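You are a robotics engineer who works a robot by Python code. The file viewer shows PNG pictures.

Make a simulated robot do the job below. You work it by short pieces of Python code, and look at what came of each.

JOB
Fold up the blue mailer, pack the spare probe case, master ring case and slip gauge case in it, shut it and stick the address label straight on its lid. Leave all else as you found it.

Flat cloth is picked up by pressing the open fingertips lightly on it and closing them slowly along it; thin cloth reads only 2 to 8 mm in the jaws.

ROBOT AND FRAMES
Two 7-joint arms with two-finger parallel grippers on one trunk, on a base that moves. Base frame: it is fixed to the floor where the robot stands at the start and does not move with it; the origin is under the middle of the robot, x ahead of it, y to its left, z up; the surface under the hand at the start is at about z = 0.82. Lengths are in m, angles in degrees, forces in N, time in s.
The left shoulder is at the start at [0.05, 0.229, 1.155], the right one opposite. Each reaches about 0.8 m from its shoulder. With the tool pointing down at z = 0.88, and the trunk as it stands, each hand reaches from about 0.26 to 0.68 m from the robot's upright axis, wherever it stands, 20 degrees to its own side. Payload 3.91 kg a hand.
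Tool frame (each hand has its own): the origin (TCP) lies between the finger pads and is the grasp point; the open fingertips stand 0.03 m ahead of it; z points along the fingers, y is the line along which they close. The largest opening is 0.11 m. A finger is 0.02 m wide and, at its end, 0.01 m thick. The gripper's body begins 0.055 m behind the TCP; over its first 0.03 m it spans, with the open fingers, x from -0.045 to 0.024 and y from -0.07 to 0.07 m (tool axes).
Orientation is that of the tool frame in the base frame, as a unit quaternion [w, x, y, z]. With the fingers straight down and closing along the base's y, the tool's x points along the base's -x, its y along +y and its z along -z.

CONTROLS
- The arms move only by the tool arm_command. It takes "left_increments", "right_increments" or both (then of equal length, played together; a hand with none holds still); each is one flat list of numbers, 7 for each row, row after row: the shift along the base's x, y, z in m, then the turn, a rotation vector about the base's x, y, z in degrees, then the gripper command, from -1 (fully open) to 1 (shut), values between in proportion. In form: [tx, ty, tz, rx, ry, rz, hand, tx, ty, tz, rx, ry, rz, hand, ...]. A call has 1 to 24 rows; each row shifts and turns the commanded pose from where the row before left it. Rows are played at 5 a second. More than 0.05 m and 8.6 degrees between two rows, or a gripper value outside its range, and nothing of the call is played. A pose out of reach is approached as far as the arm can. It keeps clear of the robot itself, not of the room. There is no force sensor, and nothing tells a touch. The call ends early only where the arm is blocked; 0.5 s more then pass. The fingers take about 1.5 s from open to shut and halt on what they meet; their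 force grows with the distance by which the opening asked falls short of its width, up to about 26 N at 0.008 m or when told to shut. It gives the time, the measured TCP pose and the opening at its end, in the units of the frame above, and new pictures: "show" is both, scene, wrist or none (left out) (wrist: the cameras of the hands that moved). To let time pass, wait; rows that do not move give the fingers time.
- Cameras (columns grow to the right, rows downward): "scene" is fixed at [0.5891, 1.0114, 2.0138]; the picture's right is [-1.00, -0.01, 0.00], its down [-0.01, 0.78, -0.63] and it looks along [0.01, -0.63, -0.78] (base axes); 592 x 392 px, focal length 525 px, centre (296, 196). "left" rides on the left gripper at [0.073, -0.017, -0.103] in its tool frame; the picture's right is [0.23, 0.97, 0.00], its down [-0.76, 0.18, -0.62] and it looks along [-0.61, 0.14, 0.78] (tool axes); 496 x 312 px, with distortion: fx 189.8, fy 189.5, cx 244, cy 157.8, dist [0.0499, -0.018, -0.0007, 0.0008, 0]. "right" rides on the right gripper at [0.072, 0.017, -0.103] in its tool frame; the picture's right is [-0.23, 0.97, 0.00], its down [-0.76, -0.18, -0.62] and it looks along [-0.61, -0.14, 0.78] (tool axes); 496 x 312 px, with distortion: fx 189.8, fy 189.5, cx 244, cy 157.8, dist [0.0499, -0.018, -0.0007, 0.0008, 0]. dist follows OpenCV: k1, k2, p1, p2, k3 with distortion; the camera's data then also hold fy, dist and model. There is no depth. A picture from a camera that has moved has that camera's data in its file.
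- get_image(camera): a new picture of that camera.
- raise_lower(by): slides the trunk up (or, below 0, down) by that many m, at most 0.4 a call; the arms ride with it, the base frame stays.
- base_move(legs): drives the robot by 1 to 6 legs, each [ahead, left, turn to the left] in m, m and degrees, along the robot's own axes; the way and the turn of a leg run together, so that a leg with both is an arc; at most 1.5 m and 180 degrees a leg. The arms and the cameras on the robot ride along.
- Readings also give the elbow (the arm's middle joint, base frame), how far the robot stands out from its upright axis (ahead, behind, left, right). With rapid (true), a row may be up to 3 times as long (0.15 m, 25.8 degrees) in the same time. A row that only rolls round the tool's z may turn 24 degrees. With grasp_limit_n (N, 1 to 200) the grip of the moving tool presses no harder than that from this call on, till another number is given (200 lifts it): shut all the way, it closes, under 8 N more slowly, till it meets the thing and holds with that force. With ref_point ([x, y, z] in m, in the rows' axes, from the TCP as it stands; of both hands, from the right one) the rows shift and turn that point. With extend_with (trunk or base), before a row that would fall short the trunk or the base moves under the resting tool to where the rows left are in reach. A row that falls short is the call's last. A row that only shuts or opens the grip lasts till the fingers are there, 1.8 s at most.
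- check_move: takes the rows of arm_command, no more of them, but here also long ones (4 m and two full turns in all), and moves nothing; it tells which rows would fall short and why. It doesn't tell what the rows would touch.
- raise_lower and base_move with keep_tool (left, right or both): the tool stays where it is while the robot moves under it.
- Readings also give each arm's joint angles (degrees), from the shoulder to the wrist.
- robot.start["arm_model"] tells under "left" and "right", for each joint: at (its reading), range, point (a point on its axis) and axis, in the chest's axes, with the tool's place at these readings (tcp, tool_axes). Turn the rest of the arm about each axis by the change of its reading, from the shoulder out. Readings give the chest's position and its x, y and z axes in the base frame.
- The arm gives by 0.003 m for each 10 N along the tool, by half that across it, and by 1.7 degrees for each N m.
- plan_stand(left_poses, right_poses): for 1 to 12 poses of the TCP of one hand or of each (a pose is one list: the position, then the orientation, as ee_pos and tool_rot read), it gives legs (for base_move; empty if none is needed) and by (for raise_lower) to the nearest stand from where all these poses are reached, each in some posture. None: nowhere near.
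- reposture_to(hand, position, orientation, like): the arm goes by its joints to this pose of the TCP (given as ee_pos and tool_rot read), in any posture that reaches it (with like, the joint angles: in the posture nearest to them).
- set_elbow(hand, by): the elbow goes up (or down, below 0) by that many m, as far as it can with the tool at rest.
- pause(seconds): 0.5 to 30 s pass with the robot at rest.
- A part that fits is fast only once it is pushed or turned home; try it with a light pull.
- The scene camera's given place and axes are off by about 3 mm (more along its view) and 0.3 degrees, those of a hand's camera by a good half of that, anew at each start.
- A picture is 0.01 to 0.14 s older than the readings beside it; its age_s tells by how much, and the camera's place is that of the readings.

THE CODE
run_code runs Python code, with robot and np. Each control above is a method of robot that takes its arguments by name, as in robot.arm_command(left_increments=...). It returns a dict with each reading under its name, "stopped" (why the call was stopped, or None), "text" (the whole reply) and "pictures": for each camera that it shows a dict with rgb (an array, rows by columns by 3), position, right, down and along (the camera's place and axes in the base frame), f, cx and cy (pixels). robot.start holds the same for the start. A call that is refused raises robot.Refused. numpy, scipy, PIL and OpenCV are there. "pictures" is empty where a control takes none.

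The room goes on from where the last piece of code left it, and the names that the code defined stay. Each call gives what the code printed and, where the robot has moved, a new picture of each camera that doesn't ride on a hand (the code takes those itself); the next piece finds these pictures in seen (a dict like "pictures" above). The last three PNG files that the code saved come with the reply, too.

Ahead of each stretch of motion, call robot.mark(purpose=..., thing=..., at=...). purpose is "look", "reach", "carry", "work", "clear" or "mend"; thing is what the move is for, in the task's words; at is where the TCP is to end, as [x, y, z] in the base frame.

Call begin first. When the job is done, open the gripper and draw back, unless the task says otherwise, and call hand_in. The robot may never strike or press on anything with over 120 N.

Request:
begin()

```text
The code runs in /workdir/runs/start0.
t: 0.0
left_ee_pos: [0.4847, 0.3354, 1.1104]
left_tool_rot: [-0.001, -0.001, 1.0, 0.0]
left_finger_gap: 0.1101
left_joint angles: [93.4, 53.7, -67.7, 86.4, 90.6, -115.2, 33.3]
left_elbow: [0.2501, 0.4683, 1.1752]
right_ee_pos: [0.4025, -0.1073, 1.068]
right_tool_rot: [0.0, 0.001, 1.0, 0.0]
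right_finger_gap: 0.1101
right_joint angles: [86.9, 31.4, -66.8, 108.9, -85.4, 111.2, -102.2]
right_elbow: [0.3234, -0.3734, 1.1489]
trunk travel left (down, up): [-0.375, 0.128]
robot x, y, heading: [0.0008, -0.0016, -0.1]
stands out: [0.533, 0.295, 0.536, 0.442]
chest position: [0.0001, 0.0, 1.1551]
chest axes: [[1.0, 0.0, 0.0], [0.0, 1.0, 0.0], [0.0, 0.0, 1.0]]
at 0 s; pictures: scene
```

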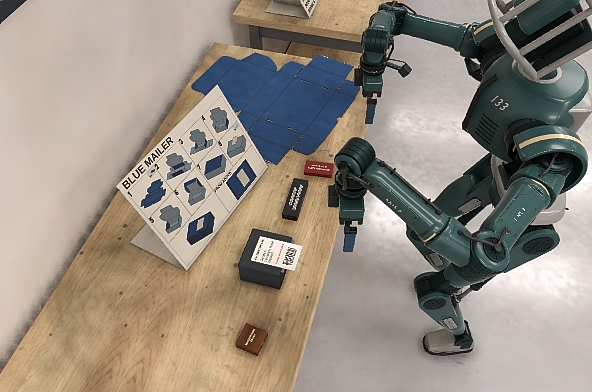

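```python
import numpy as np, cv2, json
from PIL import Image
print(robot.start.keys())
for k,v in robot.start.items():
    if k not in ('pictures',): print(k, v)
P={}
for c in ['scene','left','right']:
    r=robot.get_image(camera=c)
    p=r['pictures'][c]; P[c]=p
    print(c,{k:v for k,v in p.items() if k!='rgb'})
    im=Image.fromarray(p['rgb']); im=im.resize((im.width*3,im.height*3),Image.LANCZOS); im.save(f'{c}0.png')
```

```text
dict_keys(['stopped', 'text', 't', 'left_ee_pos', 'left_tool_rot', 'left_finger_gap', 'left_joint angles', 'left_elbow', 'right_ee_pos', 'right_tool_rot', 'right_finger_gap', 'right_joint angles', 'right_elbow', 'trunk travel left (down, up)', 'robot x, y, heading', 'stands out', 'chest position', 'chest axes', 'pictures', 'arm_model'])
stopped None
text t: 0.0
left_ee_pos: [0.4847, 0.3354, 1.1104]
left_tool_rot: [-0.001, -0.001, 1.0, 0.0]
left_finger_gap: 0.1101
left_joint angles: [93.4, 53.7, -67.7, 86.4, 90.6, -115.2, 33.3]
left_elbow: [0.2501, 0.4683, 1.1752]
right_ee_pos: [0.4025, -0.1073, 1.068]
right_tool_rot: [0.0, 0.001, 1.0, 0.0]
right_finger_gap: 0.1101
right_joint angles: [86.9, 31.4, -66.8, 108.9, -85.4, 111.2, -102.2]
right_elbow: [0.3234, -0.3734, 1.1489]
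trunk travel left (down, up): [-0.375, 0.128]
robot x, y, heading: [0.0008, -0.0016, -0.1]
stands out: [0.533, 0.295, 0.536, 0.442]
chest position: [0.0001, 0.0, 1.1551]
chest axes: [[1.0, 0.0, 0.0], [0.0, 1.0, 0.0], [0.0, 0.0, 1.0]]
t 0.0
left_ee_pos [0.4847, 0.3354, 1.1104]
left_tool_rot [-0.001, -0.001, 1.0, 0.0]
left_finger_gap 0.1101
left_joint angles [93.4, 53.7, -67.7, 86.4, 90.6, -115.2, 33.3]
left_elbow [0.2501, 0.4683, 1.1752]
right_ee_pos [0.4025, -0.1073, 1.068]
right_tool_rot [0.0, 0.001, 1.0, 0.0]
right_finger_gap 0.1101
right_joint angles [86.9, 31.4, -66.8, 108.9, -85.4, 111.2, -102.2]
right_elbow [0.3234, -0.3734, 1.1489]
trunk travel left (down, up) [-0.375, 0.128]
robot x, y, heading [0.0008, -0.0016, -0.1]
stands out [0.533, 0.295, 0.536, 0.442]
chest position [0.0001, 0.0, 1.1551]
chest axes [[1.0, 0.0, 0.0], [0.0, 1.0, 0.0], [0.0, 0.0, 1.0]]
arm_model {'left': {'at': [93.44, 53.72, -67.68, 86.43, 90.62, -115.17, 33.34], 'range': [[-66.0, 170.0], [-23.0, 147.0], [-147.0, 147.0], [2.0, 144.0], [-164.0, 164.0], [-115.0, 115.0], [-172.0, 172.0]], 'point': [[0.05, 0.1646, 0.0], [0.05, 0.229, 0.0], [0.1049, 0.304, 0.0033], [0.2475, 0.4679, 0.0195], [0.3311, 0.4371, 0.0605], [0.4855, 0.3359, 0.1472], [0.4855, 0.3358, 0.0922]], 'axis': [[0.0, -1.0, 0.0], [-0.06, 0.0, 0.9982], [-0.5907, -0.8061, -0.0355], [0.3611, -0.2247, -0.905], [-0.757, 0.4962, -0.4252], [-0.5485, -0.8362, 0.0007], [0.0004, 0.0005, 1.0]], 'slides': [False, False, False, False, False, False, False], 'tcp': [0.4854, 0.3358, -0.0428], 'tool_axes': [[-1.0, -0.0015, 0.0004], [-0.0015, 1.0, -0.0005], [-0.0004, -0.0005, -1.0]]}, 'right': {'at': [86.89, 31.43, -66.84, 108.89, -85.38, 111.21, -102.22], 'range': [[-66.0, 170.0], [-23.0, 147.0], [-147.0, 147.0], [2.0, 144.0], [-164.0, 164.0], [-115.0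, 115.0], [-172.0, 172.0]], 'point': [[0.05, -0.1646, 0.0], [0.05, -0.229, 0.0], [0.1292, -0.2775, -0.0043], [0.3241, -0.375, -0.007], [0.3624, -0.2923, 0.0292], [0.4027, -0.1064, 0.1031], [0.4026, -0.1064, 0.0481]], 'axis': [[0.0, -1.0, 0.0], [-0.0543, 0.0, -0.9985], [0.852, -0.5214, -0.0463], [-0.1549, -0.3356, 0.9292], [0.1972, 0.9111, 0.3619], [-0.9774, 0.2115, 0.0001], [-0.0001, 0.0002, -1.0]], 'slides': [False, False, False, False, False, False, False], 'tcp': [0.4026, -0.1064, -0.0869], 'tool_axes': [[-1.0, -0.0002, 0.0001], [-0.0002, 1.0, 0.0002], [-0.0001, 0.0002, -1.0]]}}
scene {'position': array([0.5891, 1.0114, 2.0138]), 'right': array([-1.    , -0.0085,  0.    ]), 'down': array([-0.0066,  0.7754, -0.6314]), 'along': array([ 0.0054, -0.6314, -0.7755]), 'f': 525.4, 'cx': 296.0, 'cy': 196.0, 'age_s': 0.087}
left {'position': array([0.4123, 0.3194, 1.215 ]), 'right': array([-2.288e-01,  9.735e-01,  9.000e-04]), 'down': array([0.7621, 0.1786, 0.6224]), 'along': array([ 0.6057,  0.1431, -0.7828]), 'f': 189.8, 'cx': 244.0, 'cy': 157.8, 'fy': 189.5, 'dist': array([ 0.0499, -0.018 , -0.0007,  0.0008,  0.    ]), 'model': 'radial', 'age_s': 0.082}
right {'position': array([ 0.3315, -0.0898,  1.1719]), 'right': array([ 0.2281,  0.9736, -0.0017]), 'down': array([ 0.7617, -0.1774,  0.6231]), 'along': array([ 0.6064, -0.1435, -0.7821]), 'f': 189.8, 'cx': 244.0, 'cy': 157.8, 'fy': 189.5, 'dist': array([ 0.0499, -0.018 , -0.0007,  0.0008,  0.    ]), 'model': 'radial', 'age_s': 0.093}
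at 0 s; pictures: scene0.png, left0.png, right0.png
```

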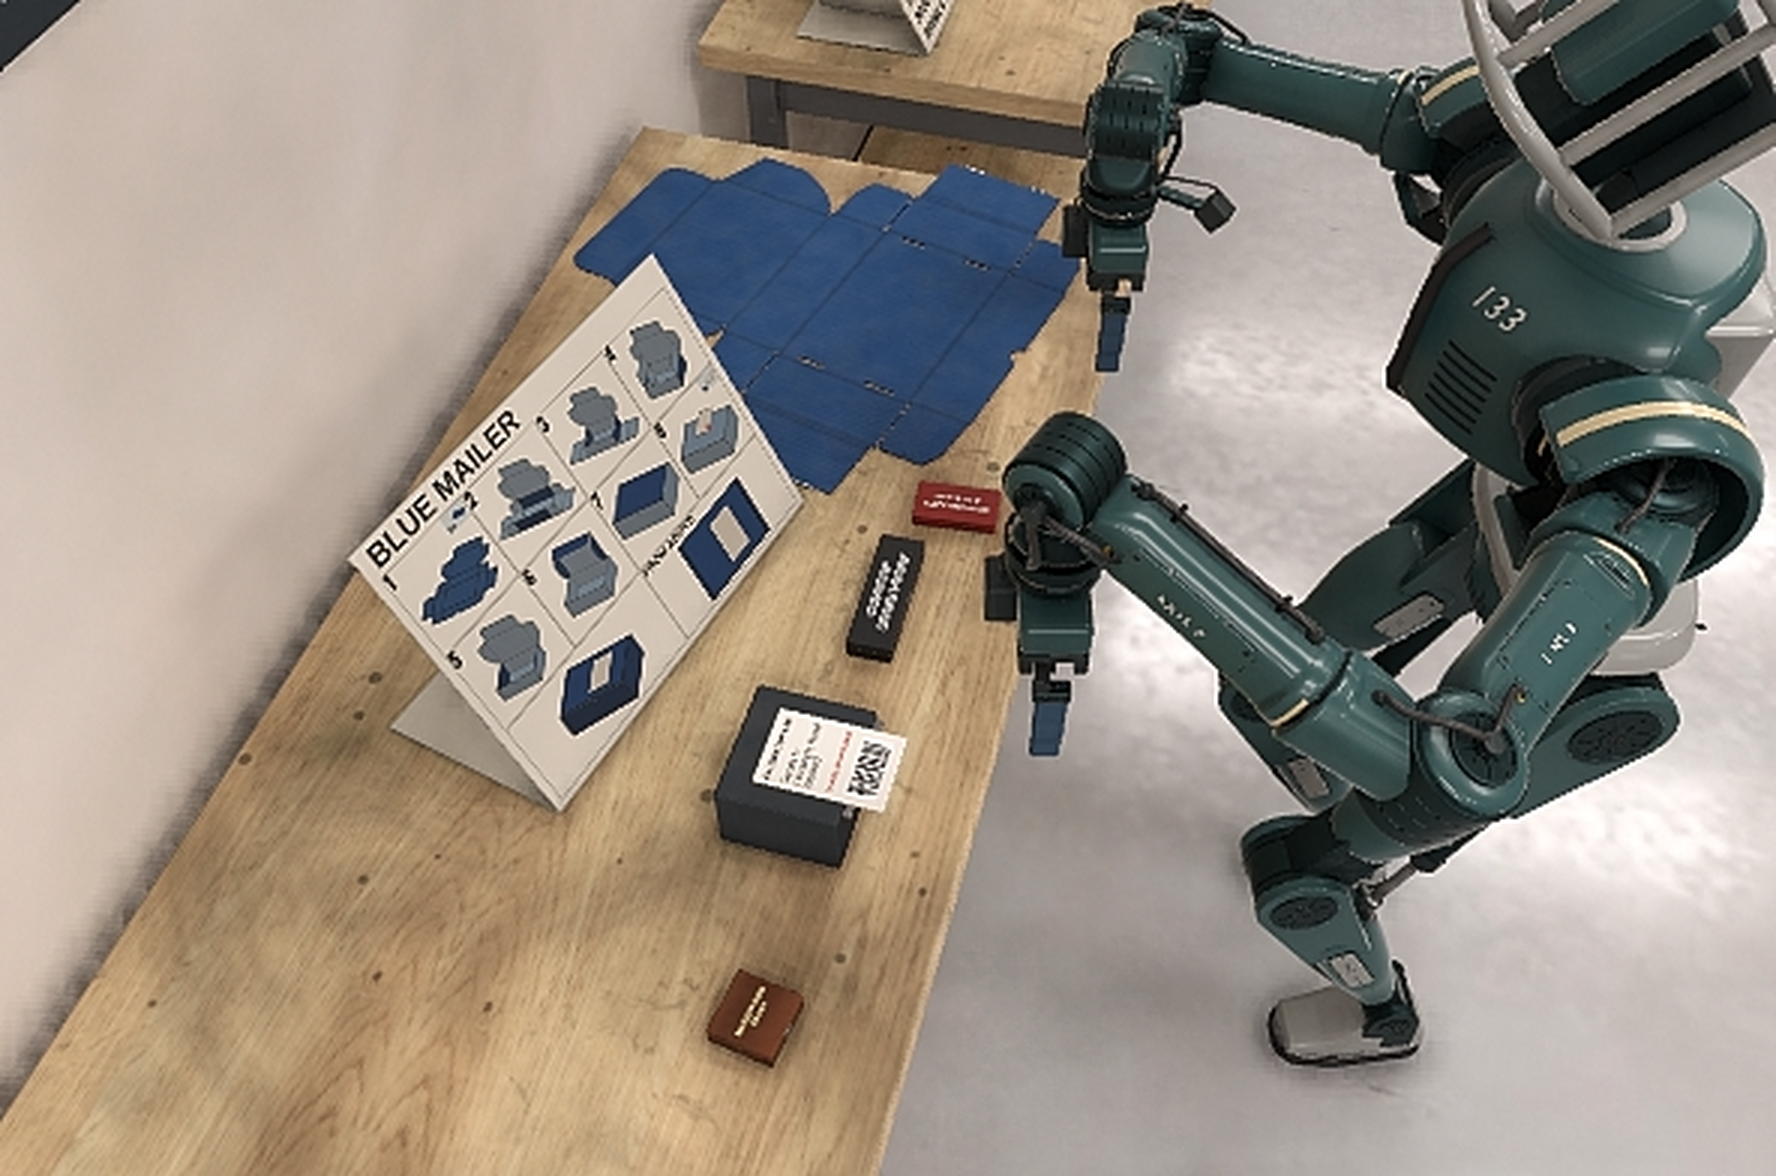

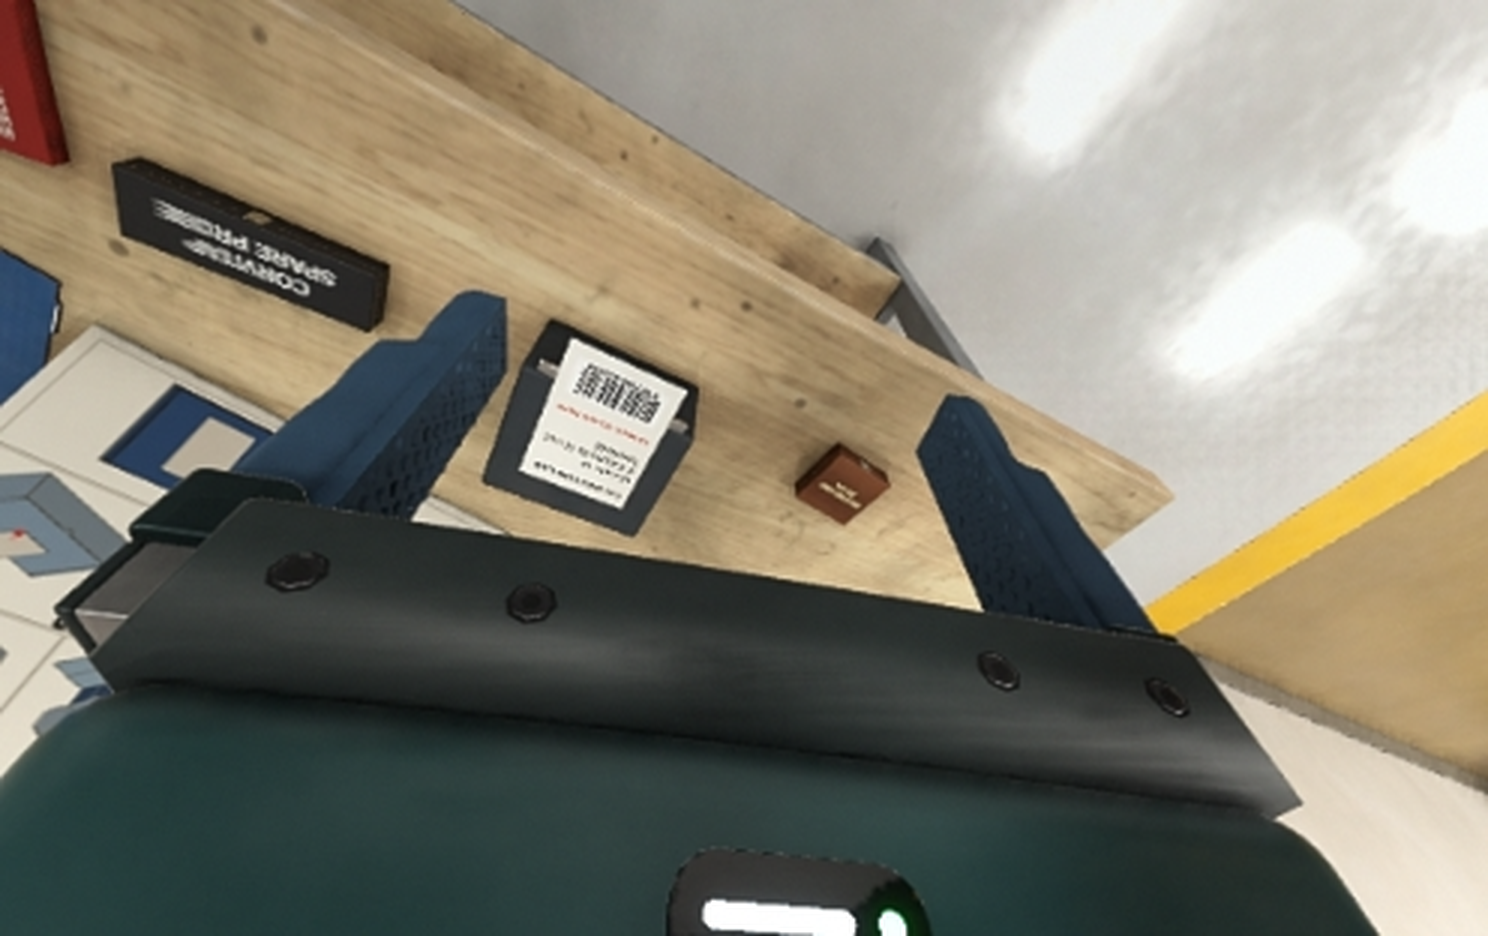

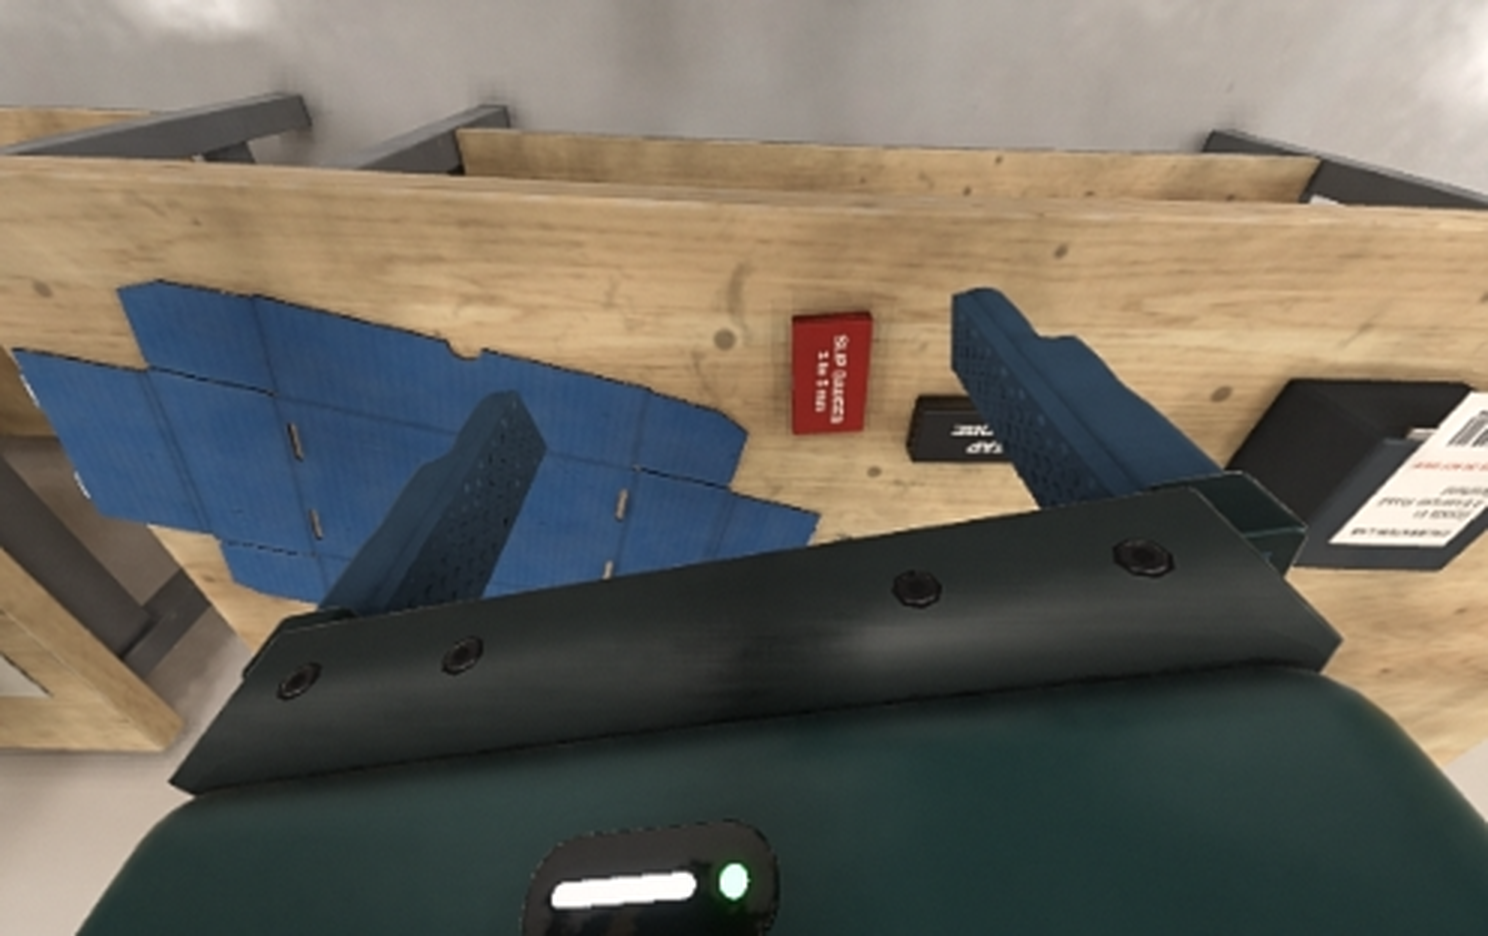

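```python
def ray(p,u,v):
    if 'dist' in p:
        K=np.array([[p['f'],0,p['cx']],[0,p['fy'],p['cy']],[0,0,1]])
        n=cv2.undistortPoints(np.array([[[u,v]]],float),K,np.array(p['dist']))[0,0]
    else: n=np.array([(u-p['cx'])/p['f'],(v-p['cy'])/p['f']])
    d=n[0]*np.array(p['right'])+n[1]*np.array(p['down'])+np.array(p['along'])
    return np.array(p['position']),d/np.linalg.norm(d)
def onz(p,u,v,z):
    o,d=ray(p,u,v); return o+d*(z-o[2])/d[2]
def proj(p,X):
    X=np.atleast_2d(np.array(X,float))-np.array(p['position'])
    zc=X@p['along']; x=X@p['right']/zc; y=X@p['down']/zc
    if 'dist' in p:
        k1,k2,p1,p2,k3=p['dist']; r2=np.minimum(x*x+y*y,4.0); s=1+k1*r2+k2*r2**2+k3*r2**3
        x,y=x*s+2*p1*x*y+p2*(r2+2*x*x), y*s+p1*(r2+2*y*y)+2*p2*x*y
        u=x*p['f']+p['cx']; v=y*p['fy']+p['cy']
    else: u=x*p['f']+p['cx']; v=y*p['f']+p['cy']
    u=np.where(zc>0,u,-1e3)
    return np.stack([u,v],1)
def tri(obs):
    A=np.zeros((3,3));b=np.zeros(3)
    rs=[ray(*o) for o in obs]
    for o,d in rs:
        M=np.eye(3)-np.outer(d,d);A+=M;b+=M@o
    X=np.linalg.solve(A,b)
    return X,[float(np.linalg.norm(np.cross(X-o,d))) for o,d in rs]
def ortho(p,xr,yr,z,res=0.001,grid=0.05):
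    # up = +x, left = +y
    xs=np.arange(xr[1],xr[0],-res); ys=np.arange(yr[1],yr[0],-res)
    Y,X=np.meshgrid(ys,xs)
    uv=proj(p,np.stack([X.ravel(),Y.ravel(),np.full(X.size,z)],1)).astype(np.float32)
    im=cv2.remap(p['rgb'],uv[:,0].reshape(X.shape),uv[:,1].reshape(X.shape),cv2.INTER_CUBIC)
    if grid:
        for x in np.arange(np.ceil(xr[0]/grid)*grid,xr[1],grid):
            r=int(round((xr[1]-x)/res)); cv2.putText(im,f'{x:.2f}',(2,r),0,0.4,(255,255,0),1)
            for y in np.arange(np.ceil(yr[0]/grid)*grid,yr[1],grid):
                c=int(round((yr[1]-y)/res)); cv2.drawMarker(im,(c,r),(255,255,0),cv2.MARKER_CROSS,5,1)
        for y in np.arange(np.ceil(yr[0]/grid)*grid,yr[1],grid):
            c=int(round((yr[1]-y)/res)); cv2.putText(im,f'{y:.2f}',(c-15,12),0,0.4,(255,255,0),1)
    return im
def save(im,n): Image.fromarray(im).save(n)
def zoom(p,box,s,n=None):
    im=Image.fromarray(p['rgb']).crop(box); im=im.resize((im.width*s,im.height*s),Image.LANCZOS)
    if n: im.save(n)
    return np.array(im)
S0=P['scene']
src=np.float32([[349,557],[653,255],[803,500],[560,811]])/3-1/3
dst=np.float32([[0,0],[1500,0],[1500,1100],[0,1100]])
H=cv2.getPerspectiveTransform(src,dst)
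save(cv2.warpPerspective(S0['rgb'],H,(1500,1100),flags=cv2.INTER_LANCZOS4),'board.png')
save(ortho(S0,(0.25,1.1),(-0.8,0.7),0.82,0.001),'top.png')
zoom(S0,(180,40,380,180),8,'blank.png');
```

```text
at 0 s; pictures: board.png, top.png, blank.png
```

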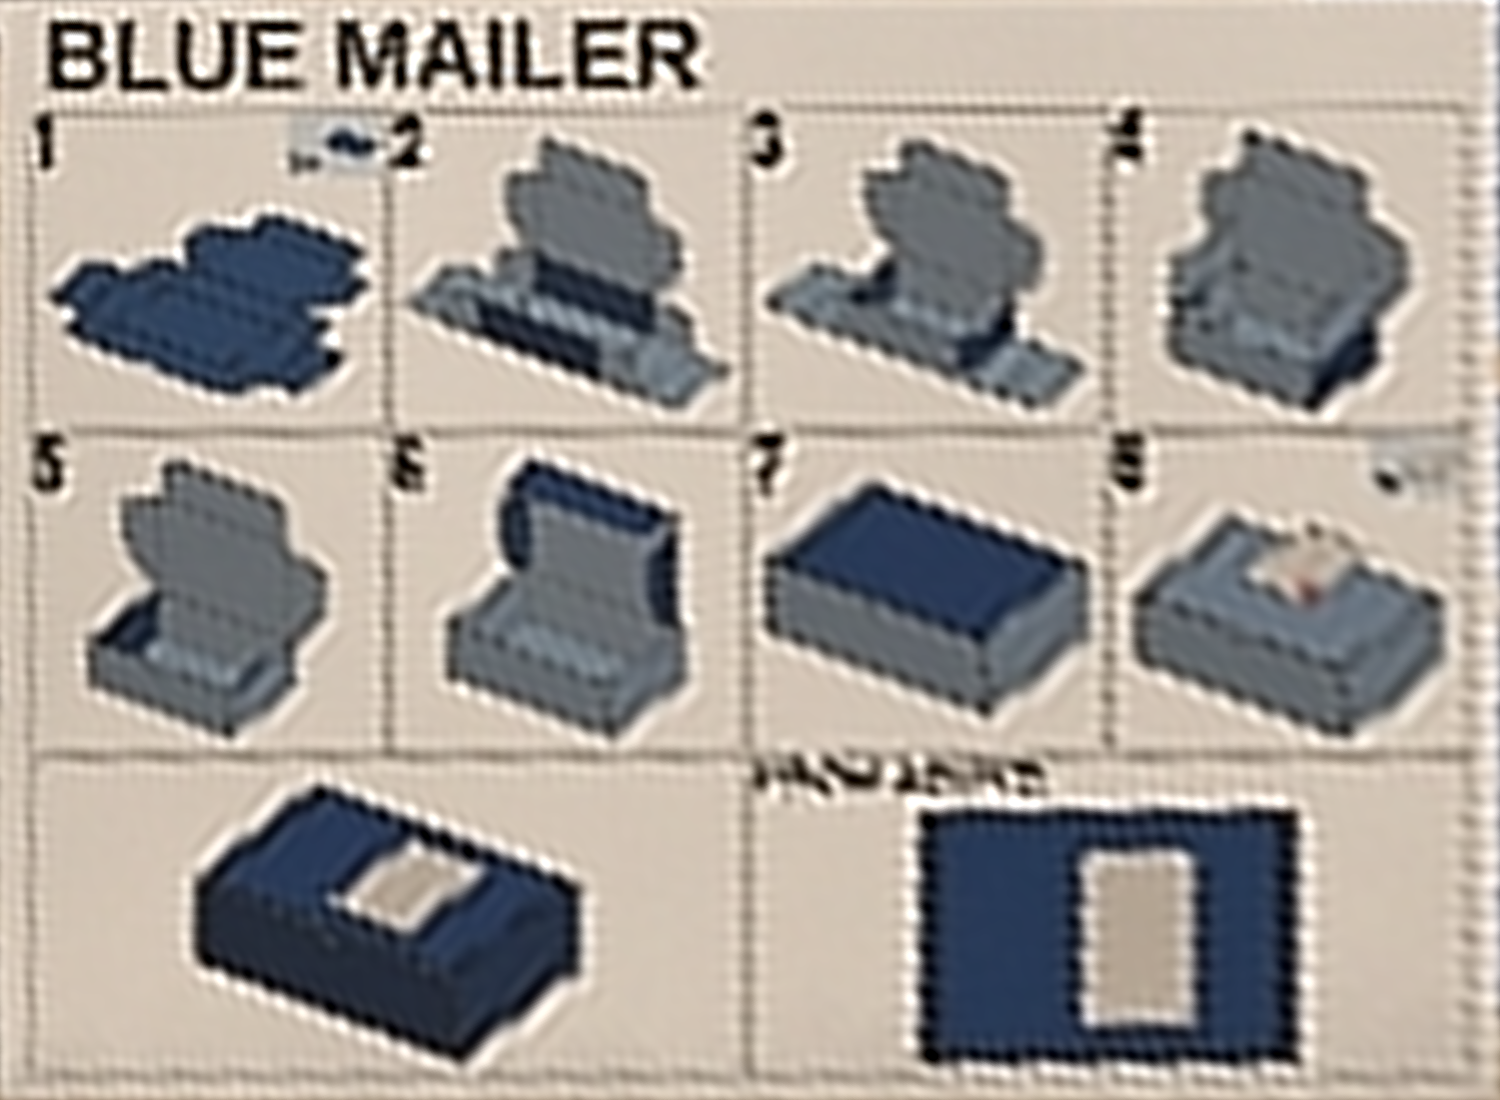

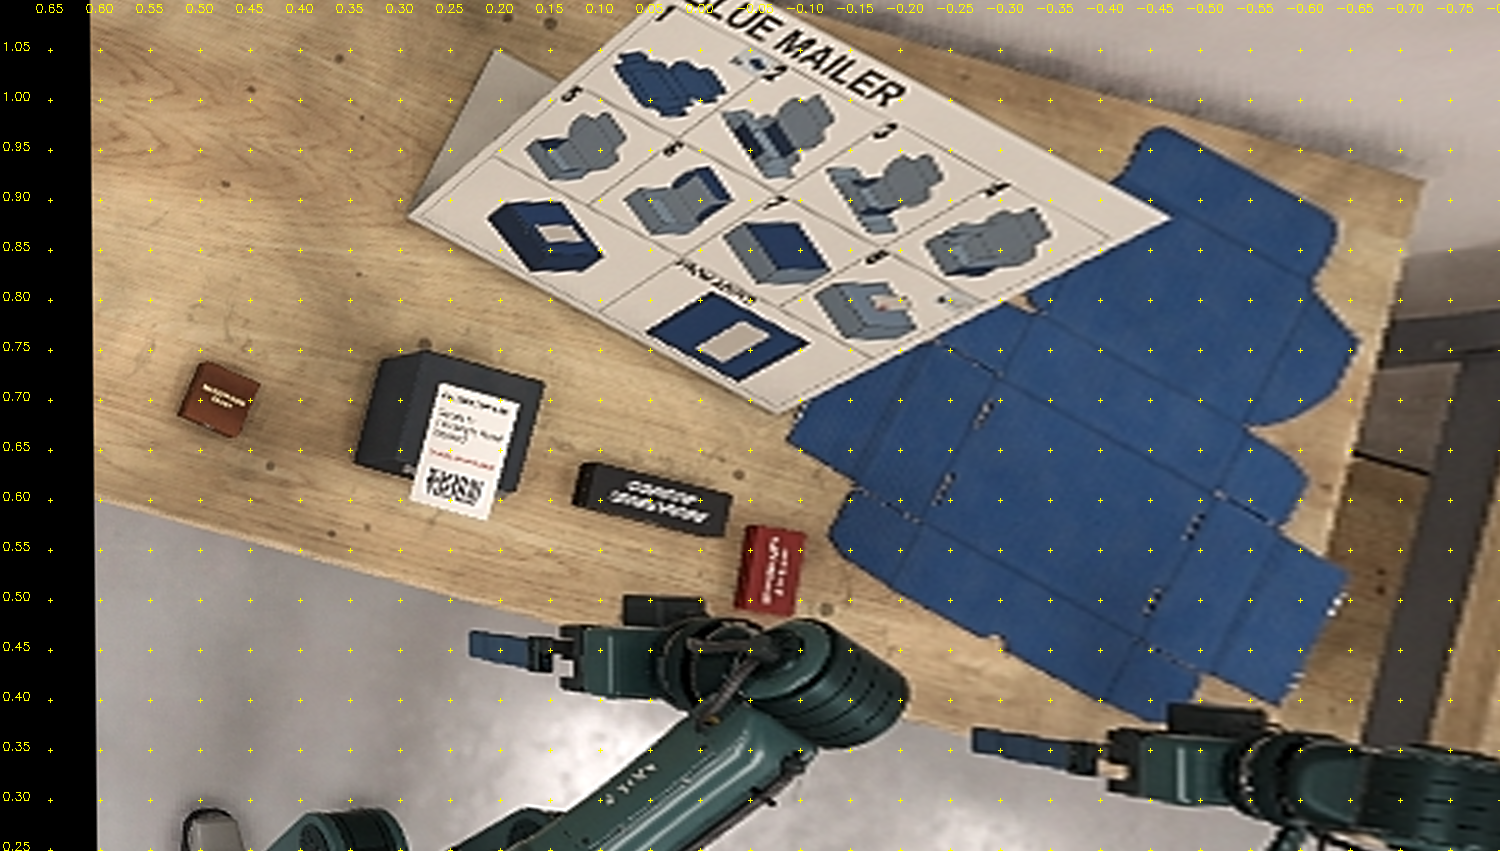

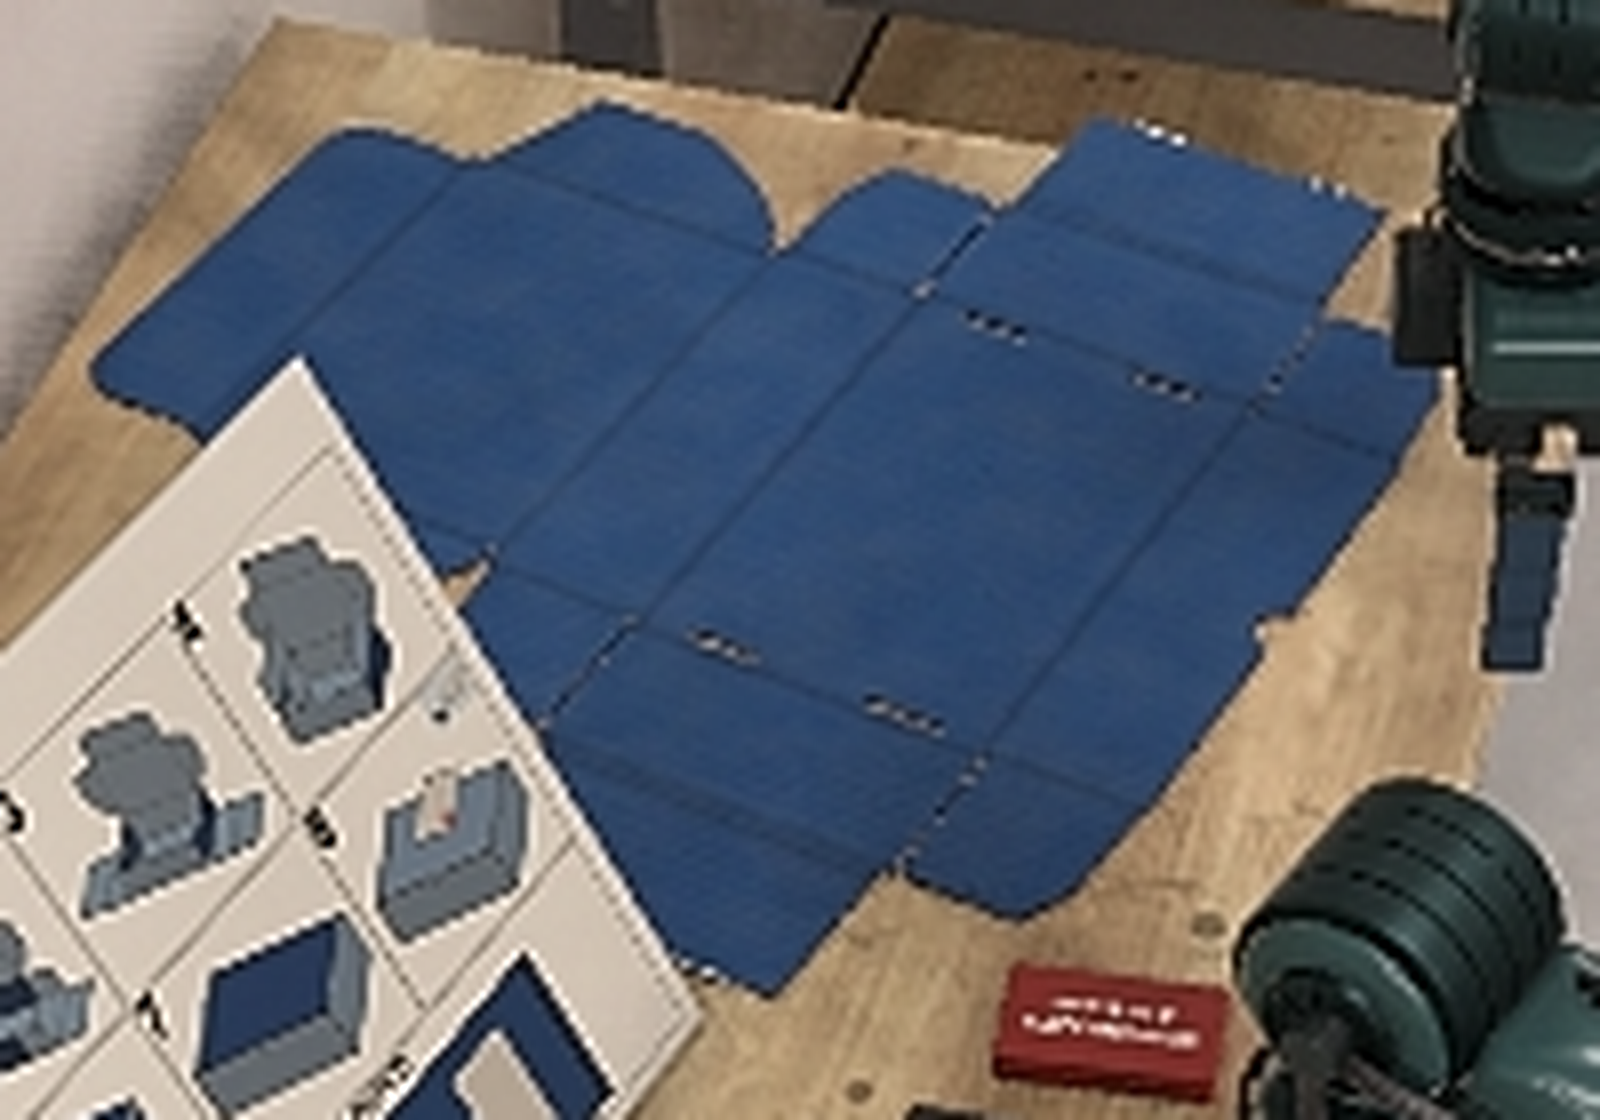

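```python
R0=P['right']; L0=P['left']
zoom(R0,(0,80,140,210),10,'a.png'); zoom(R0,(130,95,300,200),10,'b.png')
save(ortho(R0,(0.3,0.8),(-0.7,0.1),0.82,0.0005),'c.png')
```

```text
at 0 s; pictures: a.png, b.png, c.png
```

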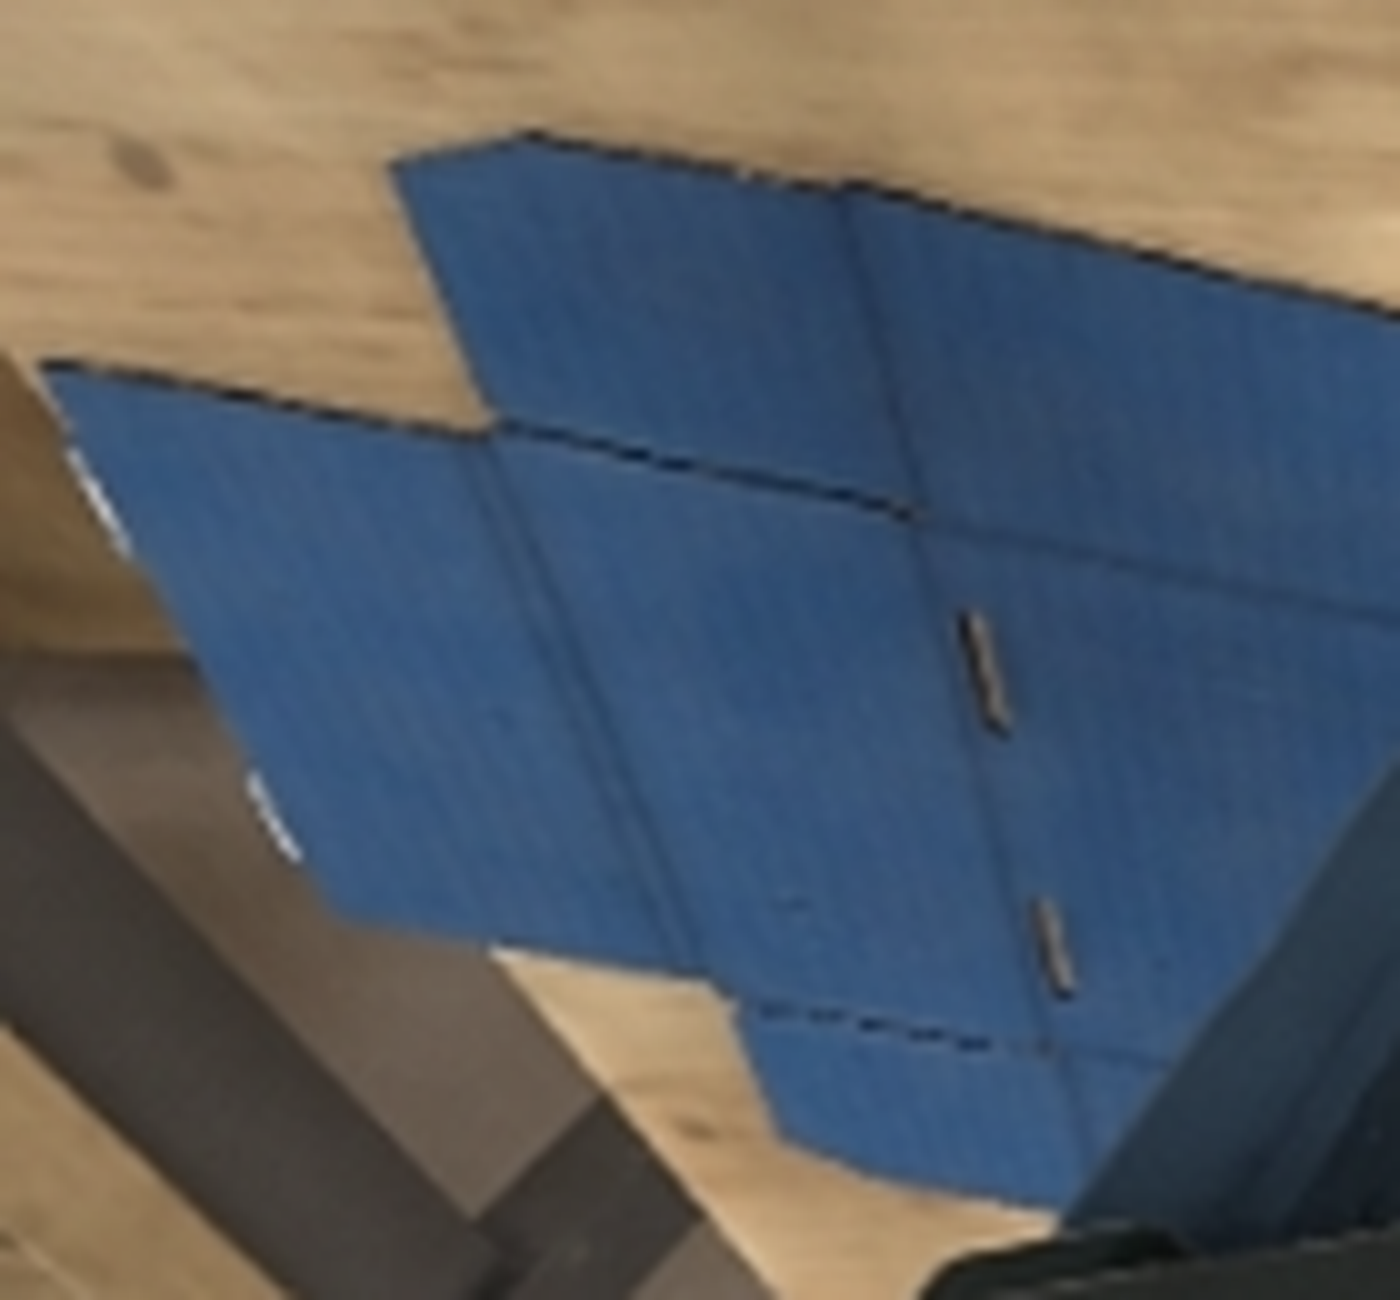

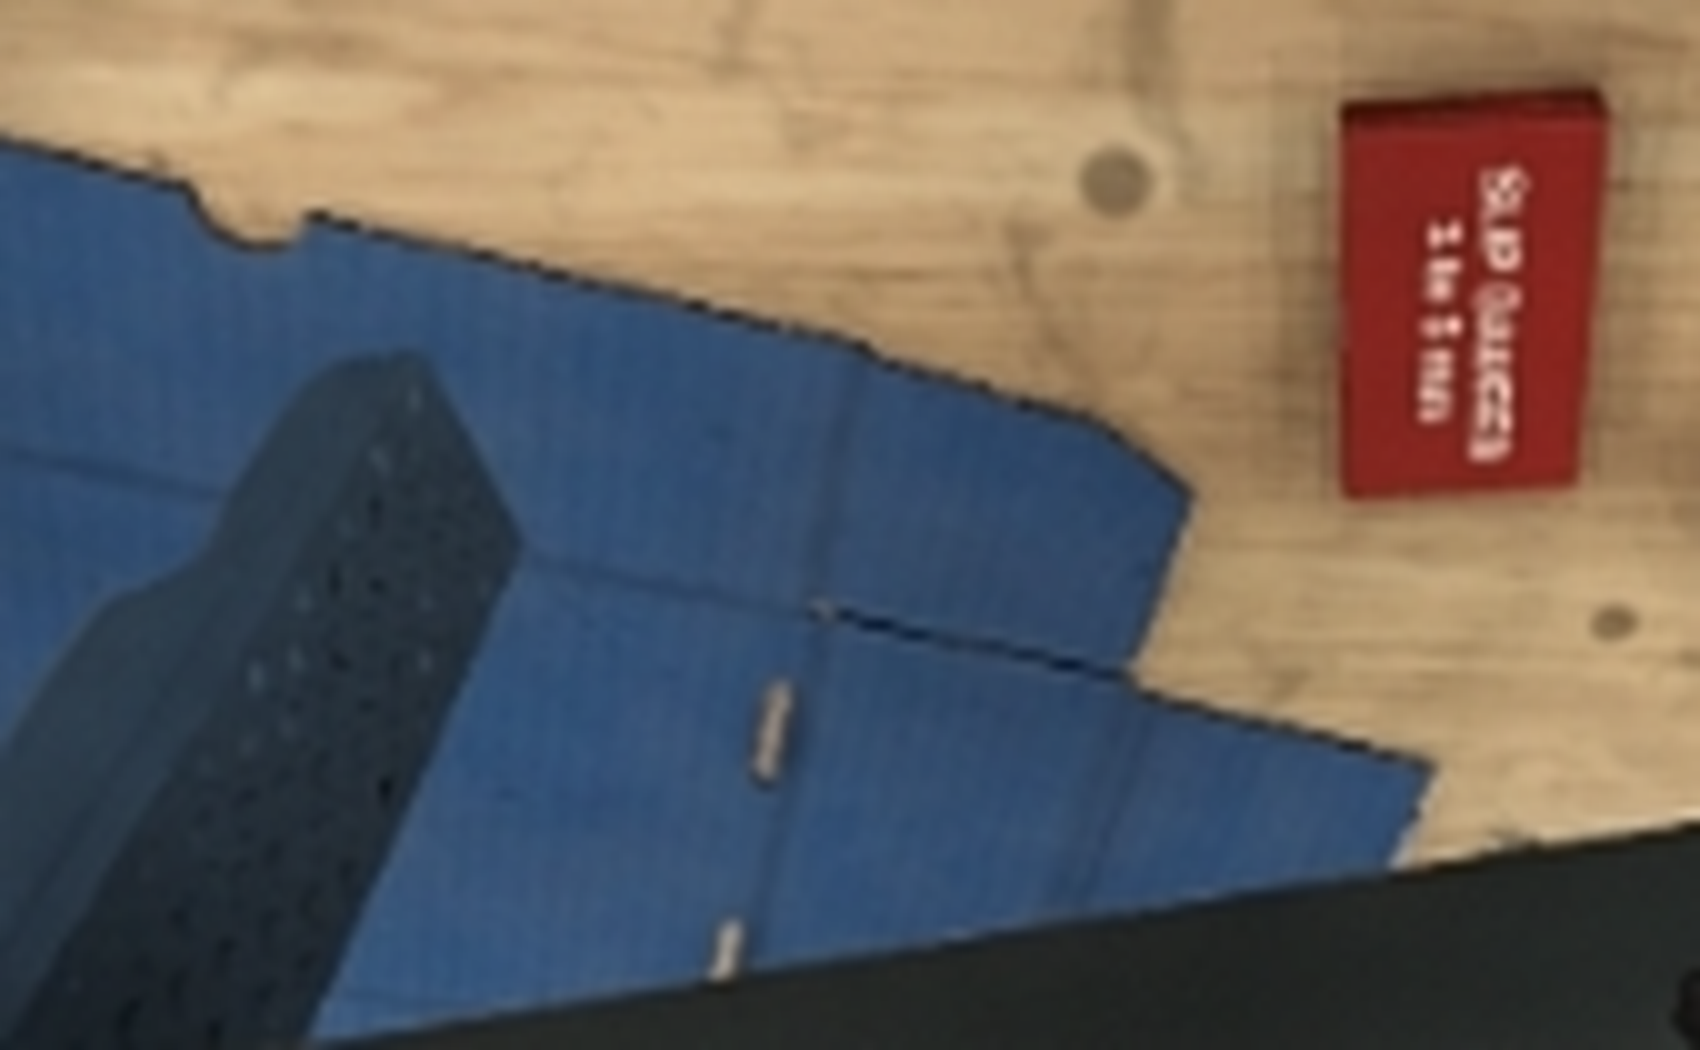

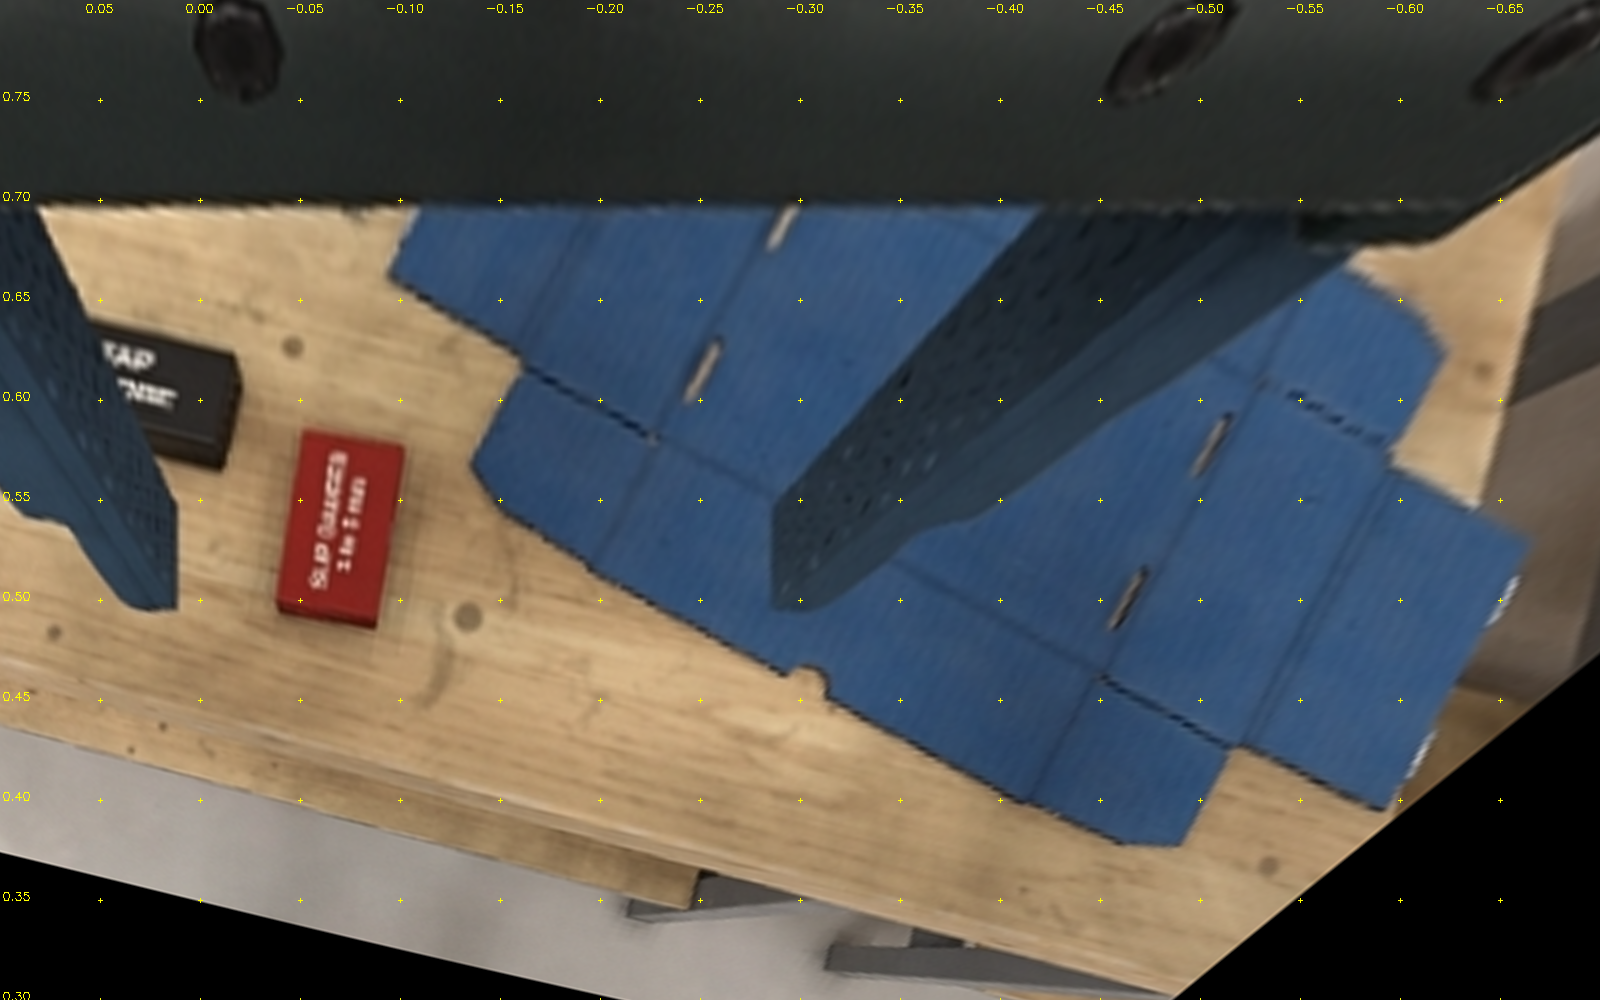

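```python
s=lambda X,Y:(S0,180+X/8-.5,40+Y/8-.5)
a=lambda X,Y:(R0,X/10-.5,80+Y/10-.5)
b=lambda X,Y:(R0,130+X/10-.5,95+Y/10-.5)
for n,o in dict(knot1=[s(1207,922),b(1115,182)],knot2=[s(860,1090),b(1612,623)],Lin=[s(770,997),b(1435,765)],Lear=[s(1020,918),b(1192,492)],notch=[s(1258,630),b(255,245)],slotLF=[s(905,713),b(773,733)],RinF=[s(1385,210),a(42,367)],RinB=[s(1095,118),a(340,915)],slotRF=[s(1166,387),a(988,672)],slotRB=[s(997,327),a(1055,948)],cFR=[s(1252,405),a(918,518)],cFL=[s(988,755),b(820,608)],knot3=[s(910,147),a(697,1128)]).items():
    X,e=tri(o); print(n,X.round(4),np.round(e,4))
l=lambda X,Y:(L0,X/3-.5,Y/3-.5)
r=lambda X,Y:(R0,X/3-.5,Y/3-.5)
ss=lambda X,Y:(S0,X/3-.5,Y/3-.5)
print(tri([l(119,247),r(874,471)]), tri([l(119,247),r(874,471),s(860,1090)]))
print(tri([l(259,35),r(1061,250)]))
print(tri([r(1221,393),ss(707,796)]))
```

```text
knot1 [ 0.4919 -0.1338  0.8153] [0.0015 0.0015]
knot2 [ 0.6271 -0.0451  0.8161] [0.0024 0.0024]
Lin [ 0.6625 -0.092   0.8169] [0.0022 0.0022]
Lear [ 0.566  -0.1336  0.8184] [0.0025 0.0025]
notch [ 0.4656 -0.3076  0.8132] [0.0036 0.0036]
slotLF [ 0.6122 -0.249   0.8193] [0.0028 0.0028]
RinF [ 0.3945 -0.5788  0.8247] [0.0037 0.0037]
RinB [ 0.5258 -0.6504  0.8232] [0.0043 0.0043]
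slotRF [ 0.499  -0.4594  0.8186] [0.0035 0.0035]
slotRB [ 0.5732 -0.4963  0.8223] [0.0038 0.0038]
cFR [ 0.4617 -0.4466  0.8188] [0.0031 0.0031]
cFL [ 0.5783 -0.2253  0.8185] [0.0026 0.0026]
knot3 [ 0.6128 -0.6346  0.8183] [0.0047 0.0047]
(array([ 0.62565265, -0.04612366,  0.8187762 ]), [0.0006860283938624591, 0.0006860283938622067]) (array([ 0.62606962, -0.04539093,  0.81695012]), [0.0015232435567625819, 0.0016830862869939742, 0.002610646444553228])
(array([0.48258059, 0.07325449, 0.81915019]), [0.00038460844152119763, 0.00038460844152122837])
(array([0.72783429, 0.251699  , 0.73609063]), [0.045021356929471366, 0.04502135692947126])
at 0 s; pictures: none, as the robot has not moved
```

```python
from scipy.spatial.transform import Rotation as Rot
class Fr:
    def __init__(s,x,y,yaw,z=0.819):
        s.o=np.array([x,y,z]); s.yaw=yaw; s.R=Rot.from_euler('z',yaw,degrees=True).as_matrix()
    def w(s,p): return np.array(p,float)@s.R.T+s.o
    def l(s,p): return (np.array(p,float)-s.o)@s.R
    def d(s,v): return np.array(v,float)@s.R.T
def orthoF(p,F,xr,yr,z,res=0.001,grid=0.05):
    xs=np.arange(xr[1],xr[0],-res); ys=np.arange(yr[1],yr[0],-res)
    Y,X=np.meshgrid(ys,xs)
    uv=proj(p,F.w(np.stack([X.ravel(),Y.ravel(),np.full(X.size,z)],1))).astype(np.float32)
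    im=cv2.remap(p['rgb'],uv[:,0].reshape(X.shape),uv[:,1].reshape(X.shape),cv2.INTER_CUBIC)
    if grid:
        for x in np.arange(np.ceil(xr[0]/grid)*grid,xr[1],grid):
            r=int(round((xr[1]-x)/res)); cv2.putText(im,f'{x:.2f}',(2,r),0,0.4,(255,255,0),1)
            for y in np.arange(np.ceil(yr[0]/grid)*grid,yr[1],grid):
                c=int(round((yr[1]-y)/res)); cv2.drawMarker(im,(c,r),(255,255,0),cv2.MARKER_CROSS,5,1)
        for y in np.arange(np.ceil(yr[0]/grid)*grid,yr[1],grid):
            c=int(round((yr[1]-y)/res)); cv2.putText(im,f'{y:.2f}',(c-15,12),0,0.4,(255,255,0),1)
    return im
M=Fr(0.5955,-0.379,-28.2)
save(orthoF(R0,M,(-0.25,0.25),(-0.35,0.45),0.002,0.0005),'a.png')
save(orthoF(S0,M,(-0.3,0.5),(-0.4,0.6),0.0,0.000625),'b.png')
```

```text
at 0 s; pictures: a.png, b.png
```

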